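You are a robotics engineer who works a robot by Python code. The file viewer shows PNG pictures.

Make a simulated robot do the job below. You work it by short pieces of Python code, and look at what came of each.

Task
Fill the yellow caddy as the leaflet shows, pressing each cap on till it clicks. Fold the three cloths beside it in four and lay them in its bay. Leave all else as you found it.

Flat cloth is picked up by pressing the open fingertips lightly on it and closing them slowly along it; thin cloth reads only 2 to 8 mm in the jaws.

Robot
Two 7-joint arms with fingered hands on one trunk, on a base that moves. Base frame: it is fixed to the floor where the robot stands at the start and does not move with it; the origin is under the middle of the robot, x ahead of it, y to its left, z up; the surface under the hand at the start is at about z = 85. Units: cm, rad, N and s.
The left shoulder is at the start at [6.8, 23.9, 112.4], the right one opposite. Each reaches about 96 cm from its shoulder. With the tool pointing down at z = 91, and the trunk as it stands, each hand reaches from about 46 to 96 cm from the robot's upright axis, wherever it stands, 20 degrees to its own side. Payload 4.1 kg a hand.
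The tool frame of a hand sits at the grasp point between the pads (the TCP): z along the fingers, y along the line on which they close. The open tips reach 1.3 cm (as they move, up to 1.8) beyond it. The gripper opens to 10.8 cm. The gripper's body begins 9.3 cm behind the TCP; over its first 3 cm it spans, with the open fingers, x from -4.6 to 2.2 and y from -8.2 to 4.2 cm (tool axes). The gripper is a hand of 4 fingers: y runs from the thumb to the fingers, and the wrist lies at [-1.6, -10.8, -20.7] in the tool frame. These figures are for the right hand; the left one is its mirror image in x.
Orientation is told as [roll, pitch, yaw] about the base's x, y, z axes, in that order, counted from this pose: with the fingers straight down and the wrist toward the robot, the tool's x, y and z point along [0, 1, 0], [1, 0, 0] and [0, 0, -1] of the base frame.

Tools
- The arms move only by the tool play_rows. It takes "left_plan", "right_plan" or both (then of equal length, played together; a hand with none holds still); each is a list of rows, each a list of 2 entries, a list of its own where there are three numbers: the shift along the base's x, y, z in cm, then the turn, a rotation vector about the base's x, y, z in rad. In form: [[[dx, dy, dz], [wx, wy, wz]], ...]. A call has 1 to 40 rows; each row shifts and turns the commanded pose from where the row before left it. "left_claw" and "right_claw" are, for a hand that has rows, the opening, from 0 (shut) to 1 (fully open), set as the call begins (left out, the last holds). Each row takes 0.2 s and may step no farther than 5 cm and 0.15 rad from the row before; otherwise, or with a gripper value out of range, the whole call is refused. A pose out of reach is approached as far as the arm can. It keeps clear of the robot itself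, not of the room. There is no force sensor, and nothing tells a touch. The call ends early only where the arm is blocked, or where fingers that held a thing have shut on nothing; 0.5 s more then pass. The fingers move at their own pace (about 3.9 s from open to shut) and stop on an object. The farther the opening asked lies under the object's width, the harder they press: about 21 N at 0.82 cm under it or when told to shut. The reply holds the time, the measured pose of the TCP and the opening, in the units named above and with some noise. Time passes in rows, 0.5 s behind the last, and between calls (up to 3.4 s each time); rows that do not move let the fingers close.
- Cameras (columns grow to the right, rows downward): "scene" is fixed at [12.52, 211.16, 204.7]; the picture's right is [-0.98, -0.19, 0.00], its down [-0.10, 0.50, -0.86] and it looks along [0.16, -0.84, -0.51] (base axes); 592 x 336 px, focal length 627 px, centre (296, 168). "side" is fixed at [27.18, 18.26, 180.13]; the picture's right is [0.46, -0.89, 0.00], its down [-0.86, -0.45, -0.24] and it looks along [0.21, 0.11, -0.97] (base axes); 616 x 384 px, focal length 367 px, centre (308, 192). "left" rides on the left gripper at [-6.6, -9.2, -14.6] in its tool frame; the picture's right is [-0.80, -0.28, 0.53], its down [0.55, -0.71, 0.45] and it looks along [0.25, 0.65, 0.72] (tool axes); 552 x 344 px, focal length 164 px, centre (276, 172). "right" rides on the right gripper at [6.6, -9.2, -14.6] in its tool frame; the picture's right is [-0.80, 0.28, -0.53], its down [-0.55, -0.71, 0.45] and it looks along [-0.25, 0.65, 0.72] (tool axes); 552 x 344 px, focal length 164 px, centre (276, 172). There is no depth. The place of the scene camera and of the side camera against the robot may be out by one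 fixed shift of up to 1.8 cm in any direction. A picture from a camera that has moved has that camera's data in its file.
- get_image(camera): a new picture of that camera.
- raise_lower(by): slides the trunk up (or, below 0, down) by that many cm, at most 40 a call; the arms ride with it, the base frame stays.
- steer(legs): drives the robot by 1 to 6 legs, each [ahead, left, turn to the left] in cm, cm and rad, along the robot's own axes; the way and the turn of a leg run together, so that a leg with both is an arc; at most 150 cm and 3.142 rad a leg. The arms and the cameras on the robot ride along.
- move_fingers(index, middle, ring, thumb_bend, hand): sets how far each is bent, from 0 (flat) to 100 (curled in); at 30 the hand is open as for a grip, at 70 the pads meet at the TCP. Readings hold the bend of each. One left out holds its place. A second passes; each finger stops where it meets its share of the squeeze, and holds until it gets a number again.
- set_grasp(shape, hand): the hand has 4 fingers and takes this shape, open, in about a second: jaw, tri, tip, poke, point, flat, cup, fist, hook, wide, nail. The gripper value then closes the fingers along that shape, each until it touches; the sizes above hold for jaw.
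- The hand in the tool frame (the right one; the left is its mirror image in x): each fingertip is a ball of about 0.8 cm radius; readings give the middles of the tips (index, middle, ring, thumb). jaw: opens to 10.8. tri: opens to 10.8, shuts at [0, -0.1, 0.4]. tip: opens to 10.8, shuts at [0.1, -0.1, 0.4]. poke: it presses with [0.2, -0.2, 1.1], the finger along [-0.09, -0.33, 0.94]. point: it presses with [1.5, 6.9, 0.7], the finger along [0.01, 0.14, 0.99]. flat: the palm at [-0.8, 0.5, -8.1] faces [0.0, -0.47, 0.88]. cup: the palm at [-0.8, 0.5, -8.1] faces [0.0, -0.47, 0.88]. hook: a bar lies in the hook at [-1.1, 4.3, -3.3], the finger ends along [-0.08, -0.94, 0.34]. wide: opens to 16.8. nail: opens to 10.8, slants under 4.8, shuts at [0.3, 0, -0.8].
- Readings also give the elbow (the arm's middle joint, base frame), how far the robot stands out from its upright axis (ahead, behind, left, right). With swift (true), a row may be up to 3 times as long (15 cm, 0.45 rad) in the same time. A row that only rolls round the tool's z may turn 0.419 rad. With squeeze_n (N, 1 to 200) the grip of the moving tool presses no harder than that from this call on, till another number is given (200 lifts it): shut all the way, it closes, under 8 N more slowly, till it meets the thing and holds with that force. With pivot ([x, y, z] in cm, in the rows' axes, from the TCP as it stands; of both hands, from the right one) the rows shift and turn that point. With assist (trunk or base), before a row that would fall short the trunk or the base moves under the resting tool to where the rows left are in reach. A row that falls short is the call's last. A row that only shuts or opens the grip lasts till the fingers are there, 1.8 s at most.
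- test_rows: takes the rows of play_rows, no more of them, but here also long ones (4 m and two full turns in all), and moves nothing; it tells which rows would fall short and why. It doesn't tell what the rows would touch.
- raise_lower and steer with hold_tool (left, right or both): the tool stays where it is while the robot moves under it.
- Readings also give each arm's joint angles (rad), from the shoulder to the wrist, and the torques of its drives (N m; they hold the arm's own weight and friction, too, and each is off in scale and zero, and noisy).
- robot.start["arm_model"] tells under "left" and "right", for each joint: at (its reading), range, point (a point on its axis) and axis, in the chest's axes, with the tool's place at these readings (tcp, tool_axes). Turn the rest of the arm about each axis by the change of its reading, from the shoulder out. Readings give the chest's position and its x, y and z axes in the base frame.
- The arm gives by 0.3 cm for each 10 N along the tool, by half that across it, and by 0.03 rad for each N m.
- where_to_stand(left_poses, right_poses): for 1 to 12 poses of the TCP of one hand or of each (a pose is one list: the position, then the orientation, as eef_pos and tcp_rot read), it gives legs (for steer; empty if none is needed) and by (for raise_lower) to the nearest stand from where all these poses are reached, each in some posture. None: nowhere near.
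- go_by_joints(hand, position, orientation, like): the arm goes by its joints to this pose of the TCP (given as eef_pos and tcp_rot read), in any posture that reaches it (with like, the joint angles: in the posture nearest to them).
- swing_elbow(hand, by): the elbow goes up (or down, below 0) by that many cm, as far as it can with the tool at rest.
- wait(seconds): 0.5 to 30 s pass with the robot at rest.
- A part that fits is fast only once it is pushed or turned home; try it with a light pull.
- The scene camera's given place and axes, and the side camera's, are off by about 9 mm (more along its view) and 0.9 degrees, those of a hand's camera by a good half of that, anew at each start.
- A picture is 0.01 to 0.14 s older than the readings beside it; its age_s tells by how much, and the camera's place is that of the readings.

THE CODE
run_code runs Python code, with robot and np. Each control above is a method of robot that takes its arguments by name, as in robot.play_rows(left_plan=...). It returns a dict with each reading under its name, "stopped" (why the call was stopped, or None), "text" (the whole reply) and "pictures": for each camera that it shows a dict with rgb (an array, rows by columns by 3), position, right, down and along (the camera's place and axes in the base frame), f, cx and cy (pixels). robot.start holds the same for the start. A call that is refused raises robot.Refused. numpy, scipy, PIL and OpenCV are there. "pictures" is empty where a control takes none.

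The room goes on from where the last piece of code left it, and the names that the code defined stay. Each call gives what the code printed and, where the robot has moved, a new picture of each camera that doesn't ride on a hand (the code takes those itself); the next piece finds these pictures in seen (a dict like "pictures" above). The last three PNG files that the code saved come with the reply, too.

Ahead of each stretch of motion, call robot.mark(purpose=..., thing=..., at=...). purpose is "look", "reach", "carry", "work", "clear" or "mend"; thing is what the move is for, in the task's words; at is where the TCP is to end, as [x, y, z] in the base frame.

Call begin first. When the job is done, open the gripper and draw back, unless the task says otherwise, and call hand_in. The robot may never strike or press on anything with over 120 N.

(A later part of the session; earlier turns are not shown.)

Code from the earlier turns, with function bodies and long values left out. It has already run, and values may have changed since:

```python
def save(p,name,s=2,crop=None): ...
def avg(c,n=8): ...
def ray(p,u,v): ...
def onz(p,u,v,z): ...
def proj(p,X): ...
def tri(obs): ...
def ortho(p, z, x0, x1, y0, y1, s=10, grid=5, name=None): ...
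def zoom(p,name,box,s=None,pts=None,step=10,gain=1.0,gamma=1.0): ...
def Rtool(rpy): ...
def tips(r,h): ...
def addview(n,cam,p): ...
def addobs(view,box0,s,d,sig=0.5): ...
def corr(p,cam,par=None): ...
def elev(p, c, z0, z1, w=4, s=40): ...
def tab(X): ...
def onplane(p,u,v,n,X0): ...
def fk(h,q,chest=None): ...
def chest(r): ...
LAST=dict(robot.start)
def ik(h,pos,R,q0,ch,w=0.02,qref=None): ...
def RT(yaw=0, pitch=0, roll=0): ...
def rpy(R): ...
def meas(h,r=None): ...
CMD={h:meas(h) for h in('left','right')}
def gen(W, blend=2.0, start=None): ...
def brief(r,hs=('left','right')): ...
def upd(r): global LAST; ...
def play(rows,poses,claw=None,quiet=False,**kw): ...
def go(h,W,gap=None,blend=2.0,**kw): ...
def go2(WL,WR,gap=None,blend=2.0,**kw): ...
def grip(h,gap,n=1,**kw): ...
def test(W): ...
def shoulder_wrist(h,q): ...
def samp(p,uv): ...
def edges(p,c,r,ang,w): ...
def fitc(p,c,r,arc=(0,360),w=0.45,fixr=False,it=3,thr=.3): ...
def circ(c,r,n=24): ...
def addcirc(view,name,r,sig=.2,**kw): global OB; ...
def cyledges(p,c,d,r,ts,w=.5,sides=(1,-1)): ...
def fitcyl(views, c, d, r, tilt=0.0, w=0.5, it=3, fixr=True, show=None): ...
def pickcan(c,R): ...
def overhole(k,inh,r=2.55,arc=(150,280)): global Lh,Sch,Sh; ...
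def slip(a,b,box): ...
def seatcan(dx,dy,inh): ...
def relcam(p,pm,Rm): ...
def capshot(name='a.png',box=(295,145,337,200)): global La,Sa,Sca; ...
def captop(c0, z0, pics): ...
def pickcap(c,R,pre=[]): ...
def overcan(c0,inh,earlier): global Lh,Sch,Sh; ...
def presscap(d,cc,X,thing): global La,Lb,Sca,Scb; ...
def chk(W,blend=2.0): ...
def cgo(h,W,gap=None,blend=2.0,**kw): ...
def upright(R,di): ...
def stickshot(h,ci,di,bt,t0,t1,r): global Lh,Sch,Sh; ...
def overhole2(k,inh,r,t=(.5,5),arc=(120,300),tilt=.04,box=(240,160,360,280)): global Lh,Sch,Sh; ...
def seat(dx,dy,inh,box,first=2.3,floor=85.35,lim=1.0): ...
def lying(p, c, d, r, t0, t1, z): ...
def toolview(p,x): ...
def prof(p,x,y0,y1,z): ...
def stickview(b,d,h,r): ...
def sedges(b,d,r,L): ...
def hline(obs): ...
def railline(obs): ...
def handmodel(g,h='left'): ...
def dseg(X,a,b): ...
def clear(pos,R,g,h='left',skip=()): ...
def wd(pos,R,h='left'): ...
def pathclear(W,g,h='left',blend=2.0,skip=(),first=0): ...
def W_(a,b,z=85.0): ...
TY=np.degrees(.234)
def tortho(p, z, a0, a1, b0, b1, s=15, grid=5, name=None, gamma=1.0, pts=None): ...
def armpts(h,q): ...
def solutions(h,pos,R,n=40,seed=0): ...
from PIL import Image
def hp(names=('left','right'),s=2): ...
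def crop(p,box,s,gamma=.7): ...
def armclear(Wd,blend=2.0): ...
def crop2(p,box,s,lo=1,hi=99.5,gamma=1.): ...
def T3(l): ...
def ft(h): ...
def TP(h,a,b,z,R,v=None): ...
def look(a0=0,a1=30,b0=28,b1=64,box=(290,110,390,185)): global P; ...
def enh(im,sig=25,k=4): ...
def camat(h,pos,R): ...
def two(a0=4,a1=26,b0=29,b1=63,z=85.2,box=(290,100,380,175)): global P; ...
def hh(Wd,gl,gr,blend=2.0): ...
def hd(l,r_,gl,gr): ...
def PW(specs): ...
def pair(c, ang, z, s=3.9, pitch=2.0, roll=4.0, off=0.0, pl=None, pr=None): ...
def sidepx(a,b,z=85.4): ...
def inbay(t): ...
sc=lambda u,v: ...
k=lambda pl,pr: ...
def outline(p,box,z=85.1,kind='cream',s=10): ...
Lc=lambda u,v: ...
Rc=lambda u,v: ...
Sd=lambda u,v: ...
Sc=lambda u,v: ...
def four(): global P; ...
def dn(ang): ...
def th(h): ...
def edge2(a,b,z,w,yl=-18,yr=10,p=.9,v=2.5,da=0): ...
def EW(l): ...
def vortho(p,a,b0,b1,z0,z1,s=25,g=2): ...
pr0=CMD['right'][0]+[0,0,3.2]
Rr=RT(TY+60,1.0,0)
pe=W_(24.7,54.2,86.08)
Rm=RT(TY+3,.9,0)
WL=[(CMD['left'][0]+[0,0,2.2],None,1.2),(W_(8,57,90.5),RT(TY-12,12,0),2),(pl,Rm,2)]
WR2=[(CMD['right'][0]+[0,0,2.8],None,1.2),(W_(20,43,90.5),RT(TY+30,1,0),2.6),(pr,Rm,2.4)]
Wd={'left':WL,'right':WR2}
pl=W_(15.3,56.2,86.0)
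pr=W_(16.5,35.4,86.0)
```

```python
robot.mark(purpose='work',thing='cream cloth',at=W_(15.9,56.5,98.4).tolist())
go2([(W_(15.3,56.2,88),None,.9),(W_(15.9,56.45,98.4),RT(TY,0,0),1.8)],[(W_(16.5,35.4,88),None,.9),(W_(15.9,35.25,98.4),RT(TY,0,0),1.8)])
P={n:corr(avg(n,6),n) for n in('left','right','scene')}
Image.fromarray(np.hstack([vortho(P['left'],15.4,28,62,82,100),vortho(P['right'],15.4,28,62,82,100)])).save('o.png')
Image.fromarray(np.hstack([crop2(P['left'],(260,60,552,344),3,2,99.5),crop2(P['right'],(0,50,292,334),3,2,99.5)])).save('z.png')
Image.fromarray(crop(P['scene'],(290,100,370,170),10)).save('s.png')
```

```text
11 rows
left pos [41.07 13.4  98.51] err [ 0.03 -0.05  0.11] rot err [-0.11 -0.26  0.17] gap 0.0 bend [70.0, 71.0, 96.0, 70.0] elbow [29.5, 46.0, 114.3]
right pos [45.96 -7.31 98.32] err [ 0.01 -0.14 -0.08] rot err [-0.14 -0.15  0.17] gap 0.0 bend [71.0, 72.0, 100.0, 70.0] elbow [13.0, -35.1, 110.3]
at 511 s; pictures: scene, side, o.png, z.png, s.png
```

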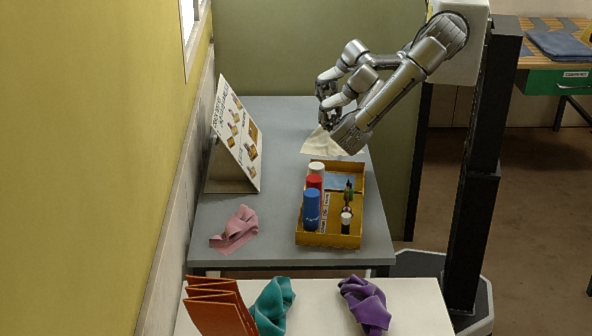

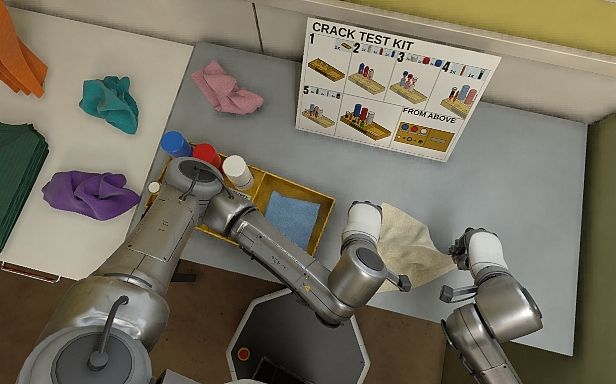

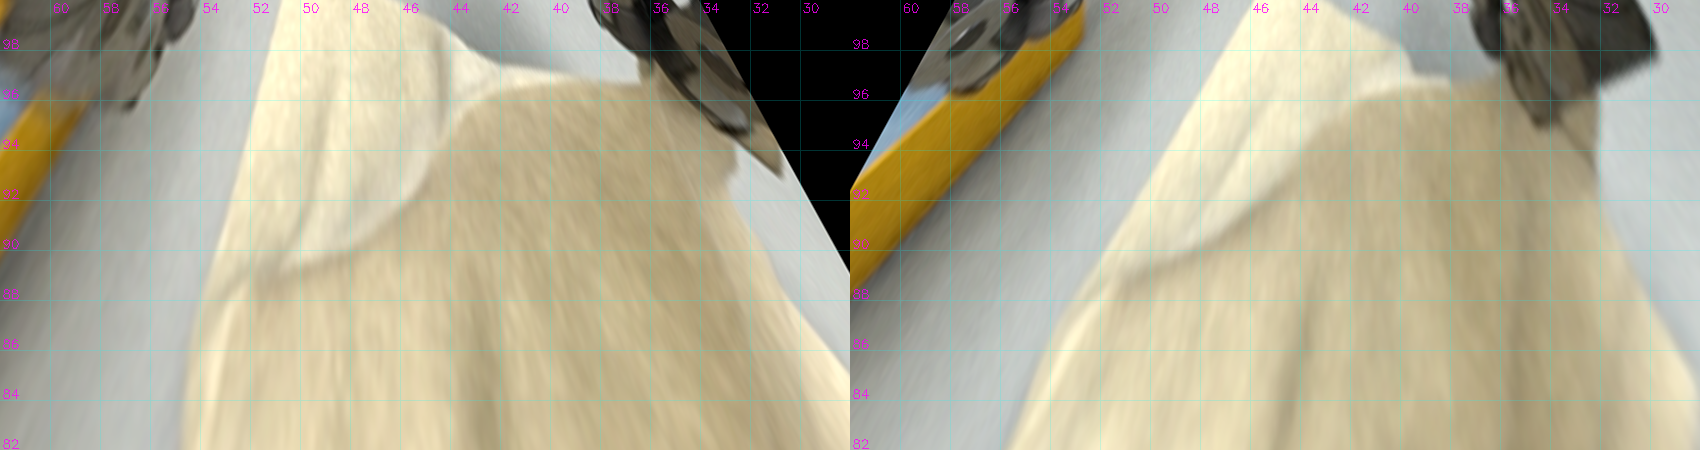

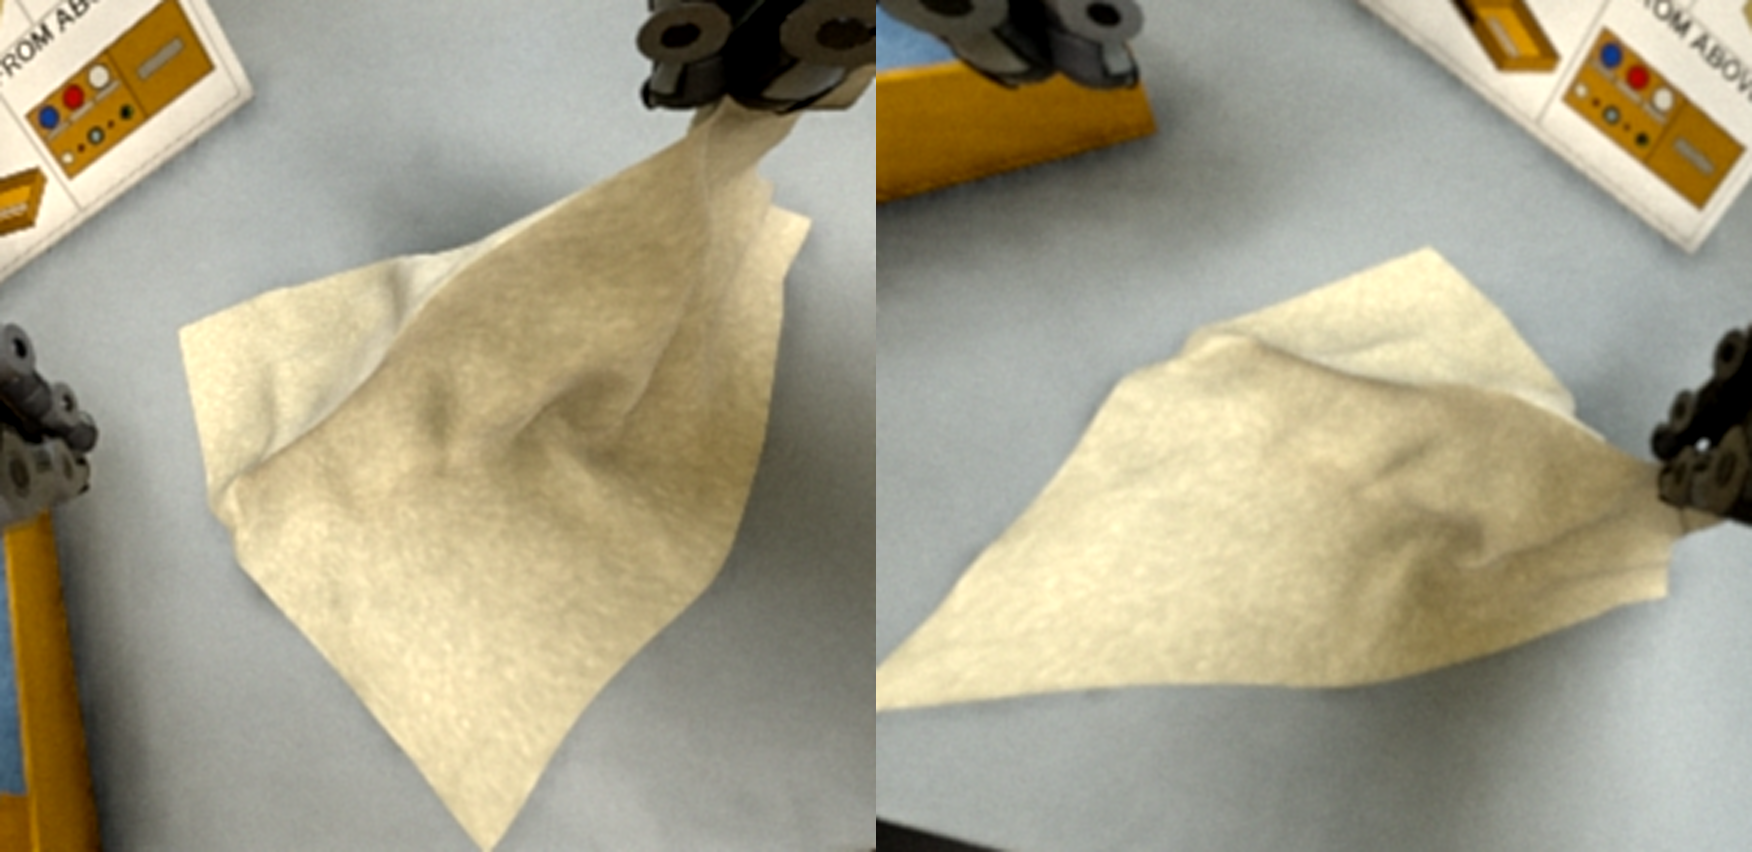

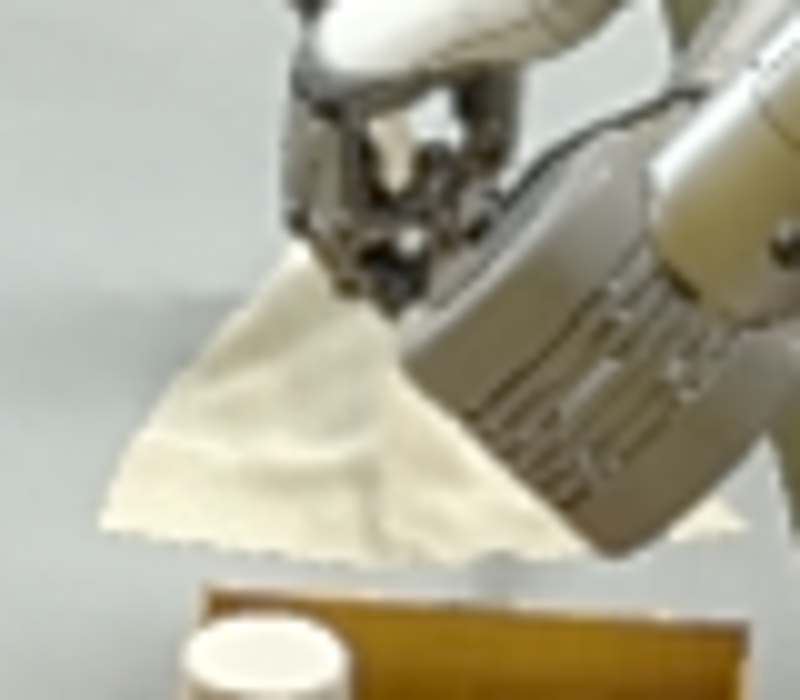

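```python
Image.fromarray(np.hstack([tortho(P['left'],85.15,0,30,40,62,36,1,gamma=.8),tortho(P['right'],85.15,0,30,40,62,36,1,gamma=.8)])).save('o.png')
```

```text
at 511 s; pictures: o.png
```

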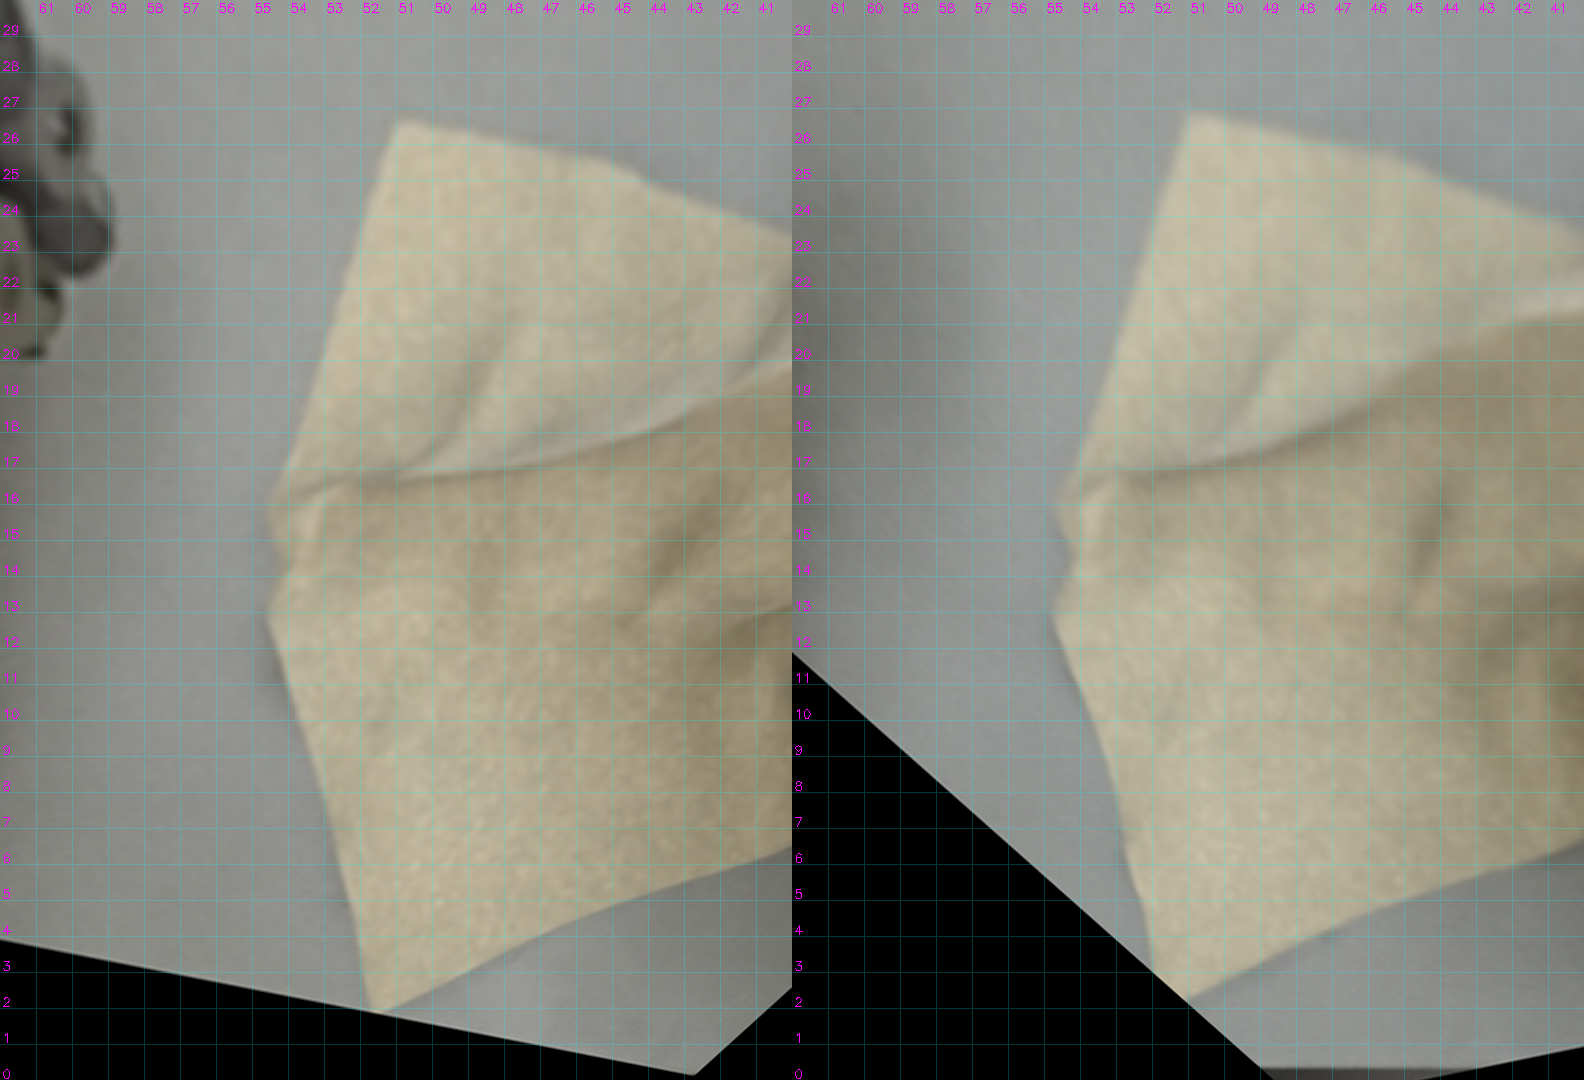

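```python
Rm=RT(TY,.9,0);pl=W_(14.35,51.75,86.0)
WL=[(W_(15,54.5,92),Rm,1.5),(pl+[0,0,2.5],Rm,1.2,.12,4),(pl,None,.9)]
Wd={'left':WL,'right':[(None,None,1)]*3}
if chk(Wd):
    hh(Wd,5.7,0);armclear({'left':WL})
    robot.mark(purpose='mend',thing='cream cloth',at=pl.tolist())
    go('left',WL,gap=5.7)
    print(tab(tips(LAST,'left')).round(2).tolist())
    grip('left',0,1,squeeze_n=7)
    P=hp()
    Image.fromarray(np.hstack([tortho(P['left'],85.15,0,30,40,62,36,1,gamma=.8),tortho(P['right'],85.15,0,30,40,62,36,1,gamma=.8)])).save('o.png')
```

```text
left 14 rows; wrist distance 40.3..50.7 max step 1.41 0.003
right 14 rows; wrist distance 39.1..39.1 max step 0.00 0.000
in reach
hand to hand (3.1, 2)
left arm clearance (np.float64(6.0), 'hBrush', 14) ik err 0.00 end q [ 0.59  0.33 -1.61  1.8  -0.06 -1.67  1.97] elbow [  9.  86. 111.]
14 rows
left pos [40.58  8.41 86.34] err [-0.04 -0.11  0.34] rot err [-0.2   0.35 -0.4 ] gap 5.74 bend [49.0, 49.0, 95.0, 50.0] elbow [27.1, 41.1, 110.7]
[[17.9, 50.67, 85.95], [17.98, 52.6, 85.97], [13.43, 54.43, 92.29], [10.62, 52.05, 85.98]]
1 rows
left pos [40.5   8.33 86.44] err [-0.12 -0.19  0.44] rot err [-0.31  0.32 -0.4 ] gap 0.0 bend [69.0, 71.0, 99.0, 70.0] elbow [27.1, 41.1, 110.7]
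at 518 s; pictures: scene, side, left.png, right.png, o.png
```

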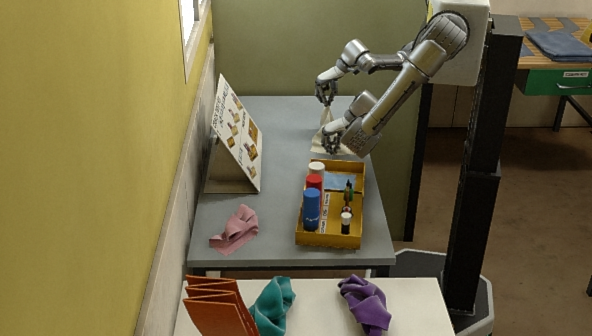

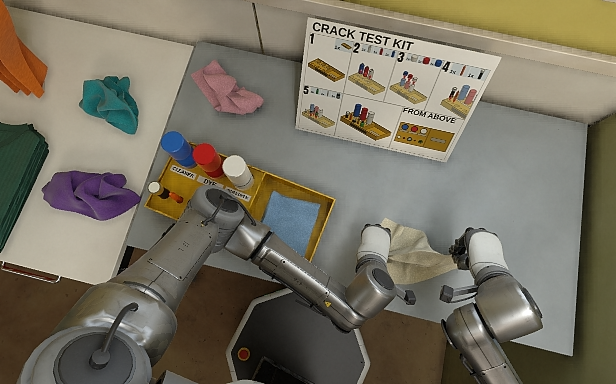

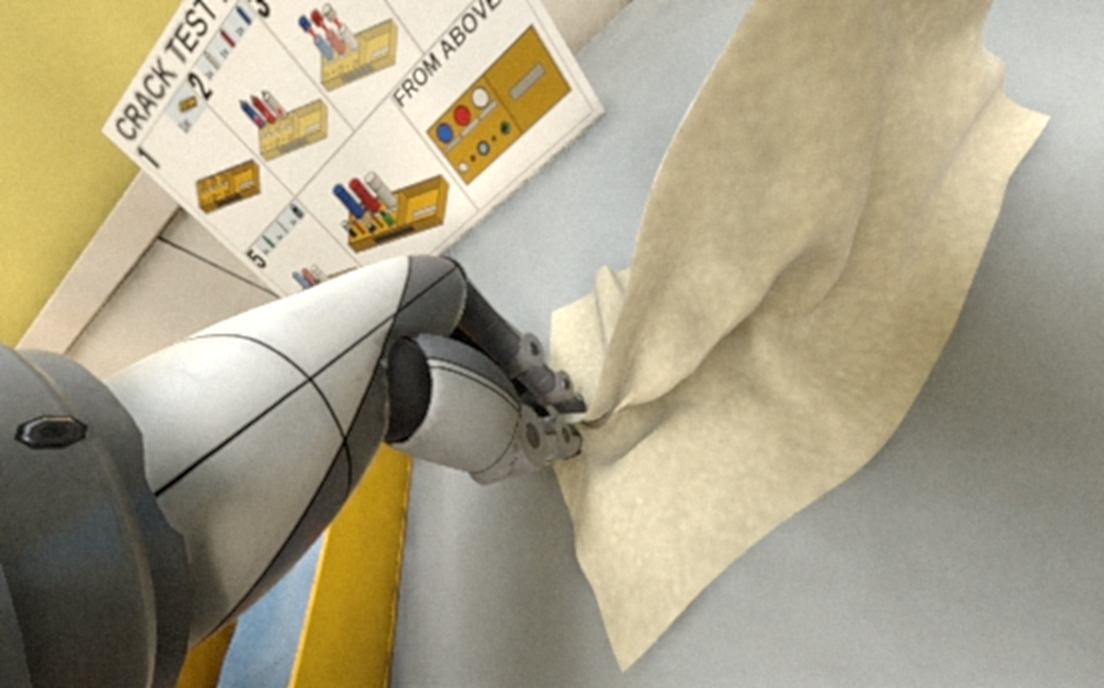

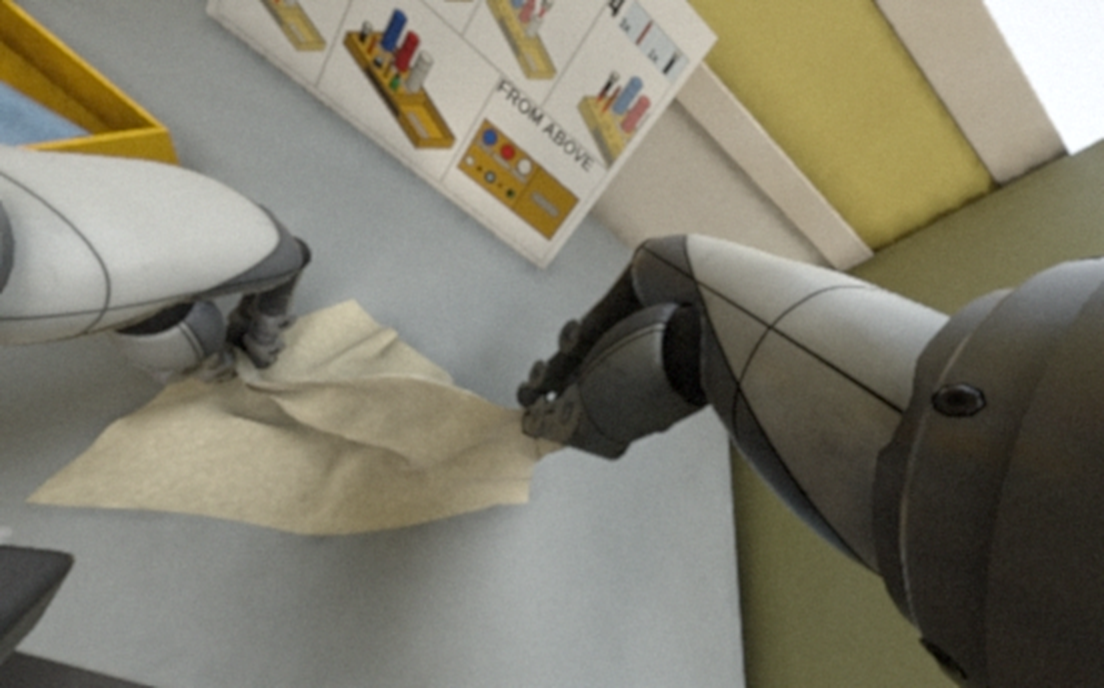

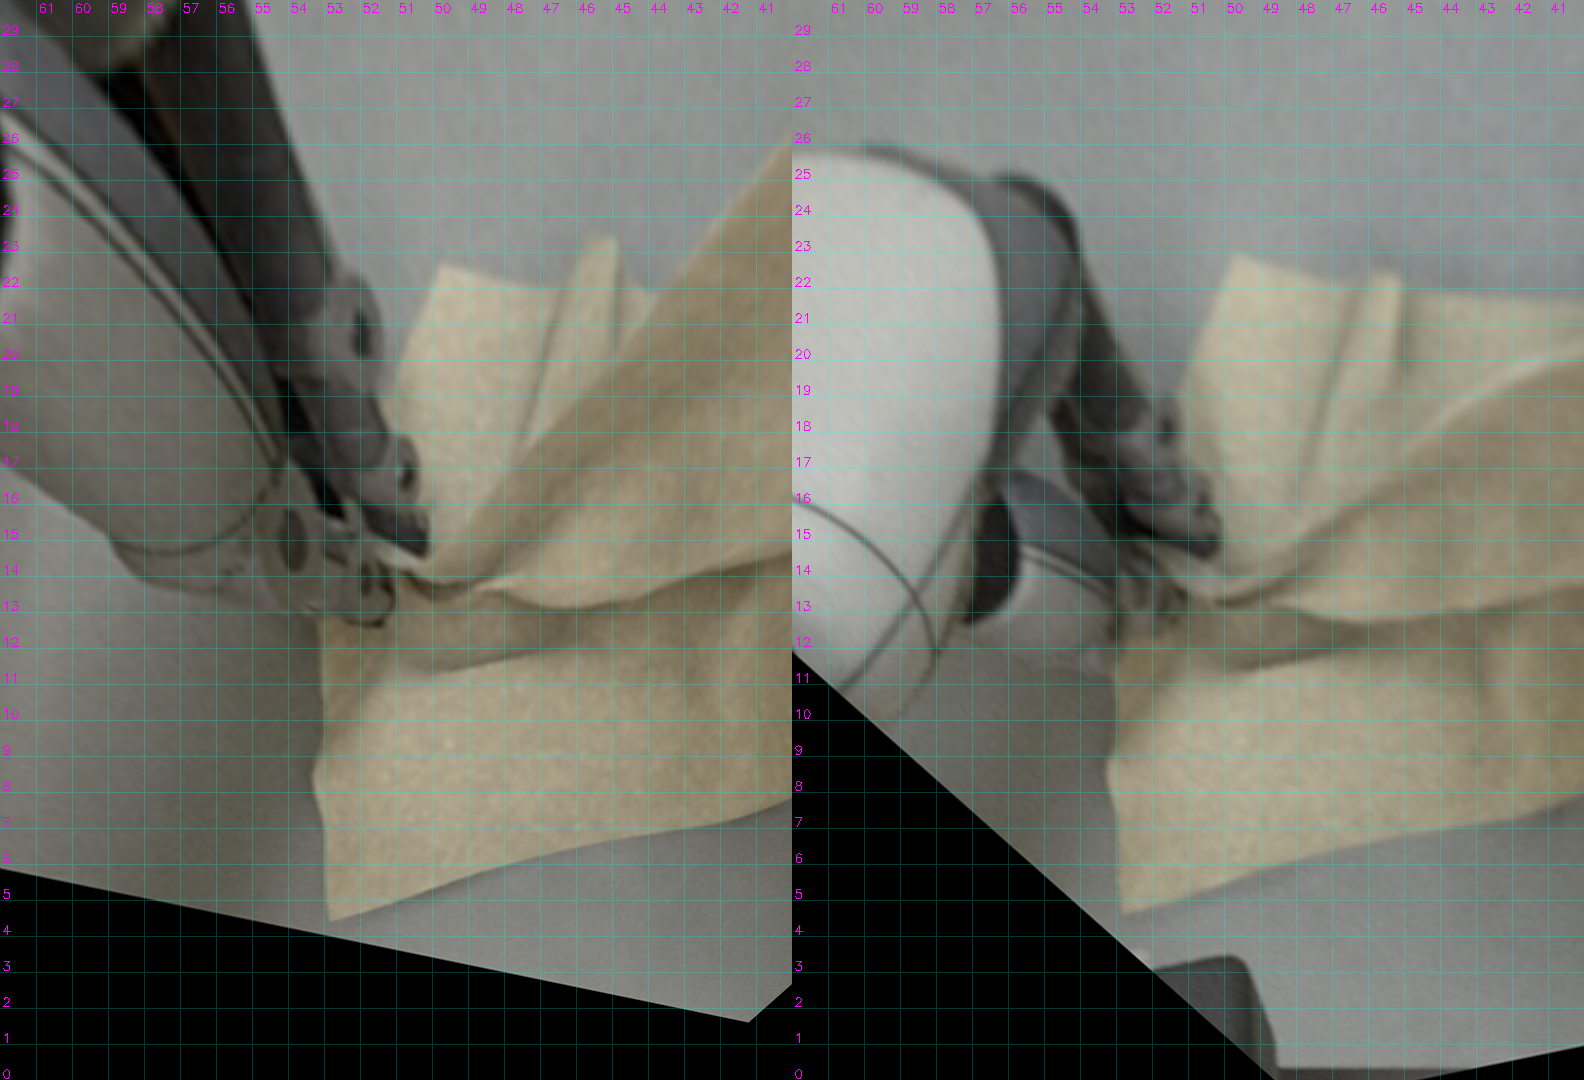

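```python
robot.mark(purpose='work',thing='cream cloth',at=W_(15.9,56.1,98.4).tolist())
go('left',[(W_(14.4,52.6,87.8),None,.9),(W_(14.8,54.3,90.5),None,1.4),(W_(15.4,55.7,94.5),None,1.6),(W_(15.9,56.1,98.4),RT(TY,0,0),1.6)])
def hang(a,z0=82,z1=100):
    global P
    P={n:corr(avg(n,6),n) for n in('left','right','scene')}
    Image.fromarray(np.hstack([vortho(P['left'],a,28,62,z0,z1),vortho(P['right'],a,28,62,z0,z1)])).save('o.png')
    Image.fromarray(np.hstack([crop2(P['left'],(260,60,552,344),3,2,99.5),crop2(P['right'],(0,50,292,334),3,2,99.5)])).save('z.png')
    Image.fromarray(crop(P['scene'],(280,100,370,170),10)).save('s.png')
hang(15.4)
```

```text
12 rows
left pos [41.16 13.02 98.56] err [ 0.04 -0.09  0.16] rot err [-0.18 -0.22 -0.29] gap 0.0 bend [69.0, 71.0, 100.0, 70.0] elbow [29.8, 45.7, 114.3]
at 521 s; pictures: scene, side, o.png, z.png, s.png
```

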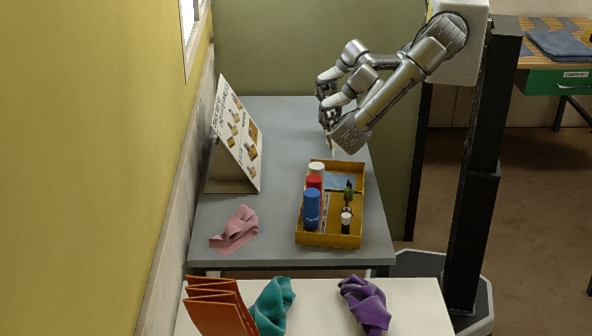

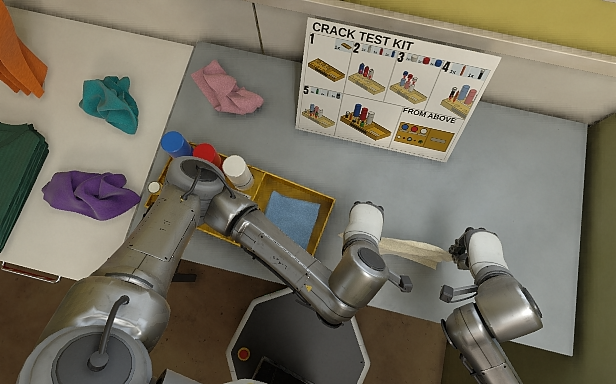

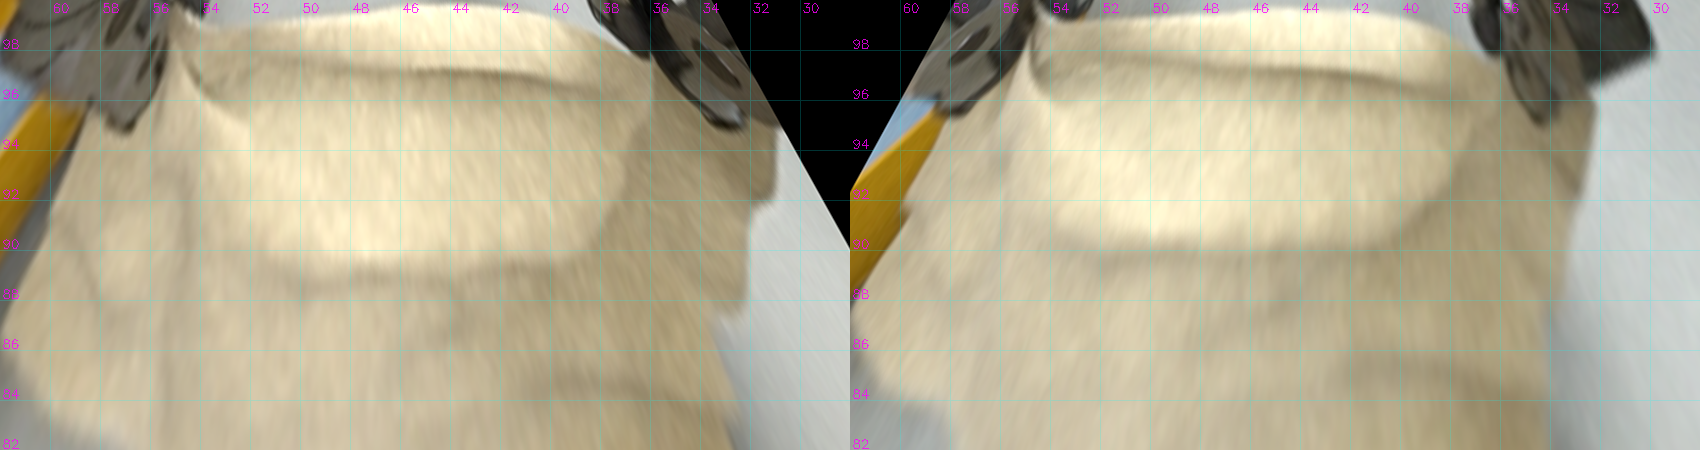

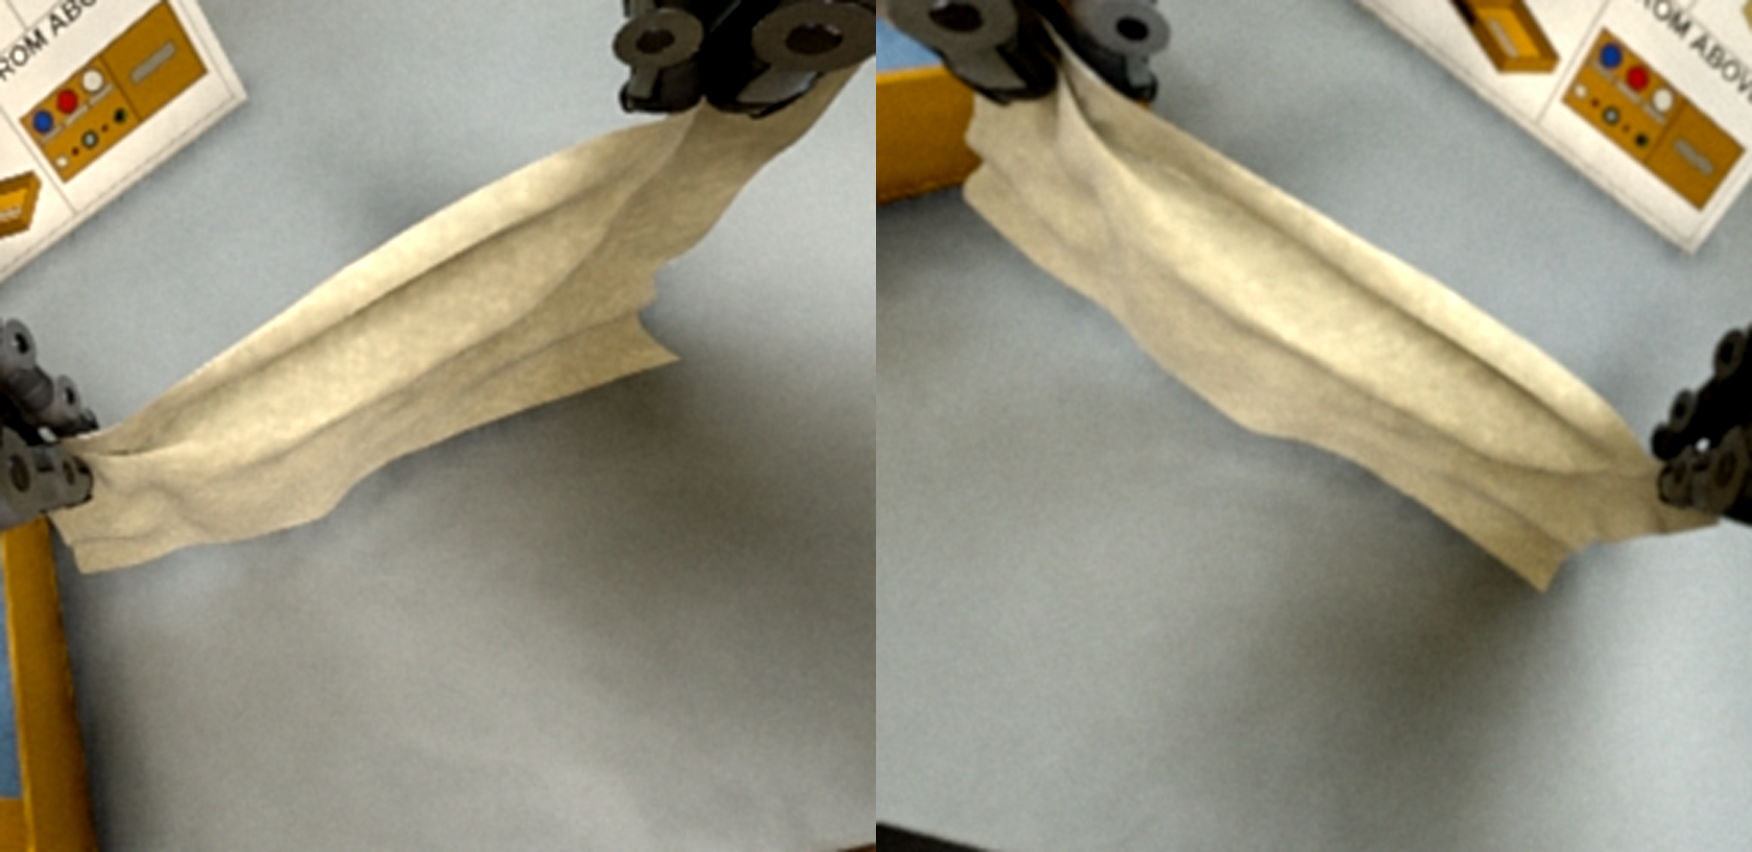

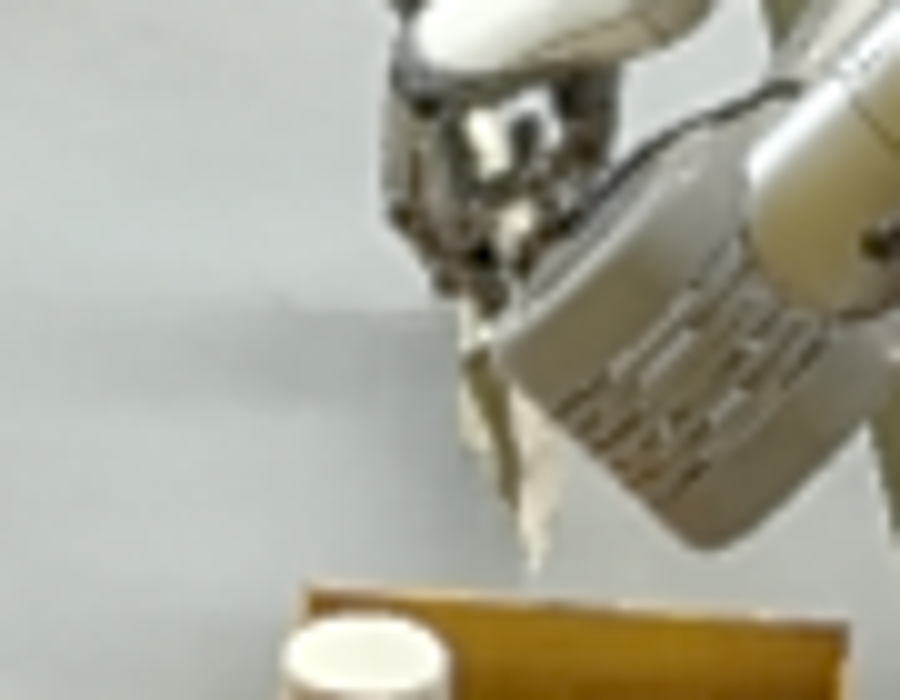

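```python
L,R_=P['left'],P['right']
f=lambda x,y:(260+x/3,60+y/3);g=lambda x,y:((x-876)/3,50+y/3)
for n,a,b in[('NR',(680,358),(1545,590)),('NL',(83,572),(965,200)),('notch',(638,313),(1575,548)),('mid',(325,518),(1250,428))]:
    print(n,T3([(L,*f(*a)),(R_,*g(*b))]))
S=corr(avg('scene',12),'scene');Sd=corr(avg('side',8),'side')
Image.fromarray(np.hstack([crop2(S,(305,115,355,165),18,2,99.8),crop2(Sd,(370,220,460,280),15,2,99.8)[:900]])).save('o.png')
for z in(85,87,98): print(z,proj(S,W_(15.4,59,z)).round(1),proj(S,W_(15.4,33,z)).round(1))
```

```text
NR (array([12.56, 35.13, 85.82]), array([[-0.5, -0.5],
       [-0.3,  0.4]]))
NL (array([14.96, 61.08, 88.4 ]), array([[-0.1, -0.3],
       [-0.5,  0.2]]))
notch (array([14.67, 34.85, 86.42]), array([[-1.2, -1.4],
       [-0.9,  1.1]]))
mid (array([12.8 , 49.57, 86.77]), array([[-0.5, -1. ],
       [-1.1,  0.8]]))
85 [331.1 163.2] [326.1 130.1]
87 [331.3 158.6] [326.3 125.8]
98 [332.4 132.3] [327.2 101.1]
at 521 s; pictures: none, as the robot has not moved
```

View o.png

```text
The path o.png is not an absolute path, it should start with `/`. Maybe you meant /o.png?
```

```python
Image.fromarray(np.hstack([crop2(S,(305,115,355,165),18,2,99.8),crop2(Sd,(370,220,460,280),15,2,99.8)[:900]])).save('o2.png')
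```

```text
at 521 s; pictures: none, as the robot has not moved
```

```python
Image.fromarray(np.hstack([crop2(S,(305,115,355,165),14,2,99.8),crop2(Sd,(370,220,460,280),12,2,99.8)[:700]])).save('o.png')
```

```text
at 521 s; pictures: o.png
```

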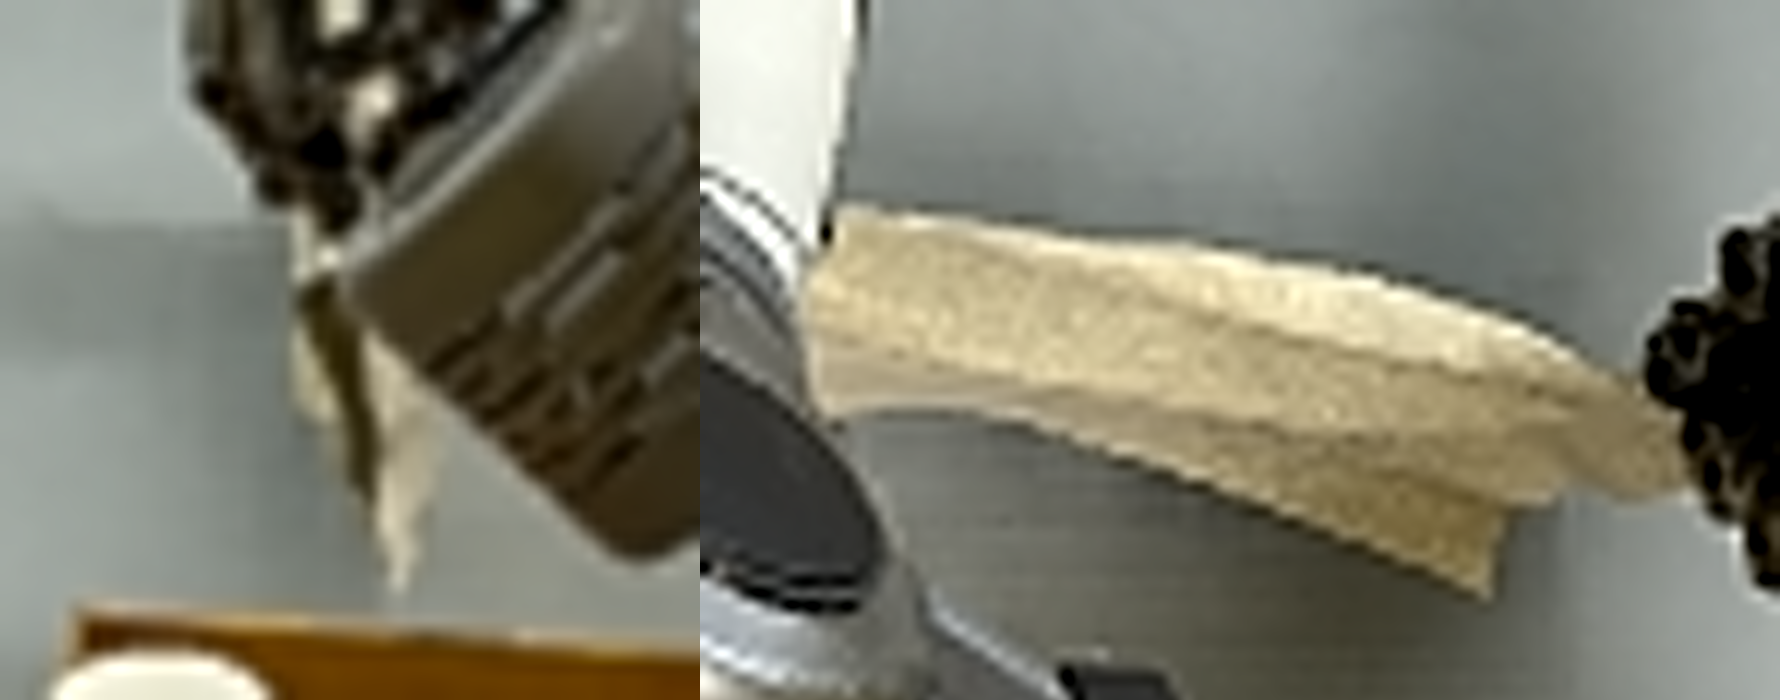

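```python
pL=[(16.5,56.0,96.3,0),(20.6,56.0,93.4,-8),(27.0,56.0,88.5,-16),(28.2,56.0,87.6,-18)]
pR=[(16.8,35.3,98.2,0),(21.6,35.3,94.9,-8),(29.0,35.3,88.7,-16),(30.4,35.3,87.4,-18)]
WL=[(W_(a,b,z),RT(TY+3,p,0),v) for (a,b,z,p),v in zip(pL,(1.1,1.5,1.5,.9))]
WR2=[(W_(a,b,z),RT(TY+3,p,0),v) for (a,b,z,p),v in zip(pR,(1.1,1.5,1.6,.9))]
Wd={'left':WL,'right':WR2}
if chk(Wd):
    armclear(Wd);hh(Wd,0,0);pathclear(WL,0,'left')
    robot.mark(purpose='work',thing='cream cloth',at=WL[-1][0].tolist())
    go2(WL,WR2)
    two(8,36,28,63,85.25,(280,100,380,175))
```

```text
left 17 rows; wrist distance 40.5..57.1 max step 1.25 0.034
right 17 rows; wrist distance 39.1..61.7 max step 1.50 0.034
in reach
left arm clearance (np.float64(7.1), 'hBrush', 3) ik err 0.00 end q [ 0.72  0.48 -1.29  1.66  0.49 -1.41  1.64] elbow [ 15.  90. 116.]
right arm clearance (np.float64(10.1), 'partition', 3) ik err 0.00 end q [ 0.57  0.41 -0.83  1.45  0.51 -1.27  0.58] elbow [ -5.  22. 113.]
hand to hand (3.0, 1)
least clearance ((np.float64(5.46), 'rim'), 9)
17 rows
left pos [53.06 15.82 87.7 ] err [-0.05 -0.04  0.1 ] rot err [ 0.   -0.01 -0.19] gap 0.0 bend [69.0, 71.0, 100.0, 70.0] elbow [31.8, 45.6, 116.2]
right pos [60.09 -3.8  87.31] err [ 0.04 -0.04 -0.09] rot err [ 0.05 -0.17 -0.02] gap 0.0 bend [71.0, 72.0, 100.0, 70.0] elbow [27.9, -25.3, 112.5]
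at 525 s; pictures: scene, side, left.png, right.png, o.png
```

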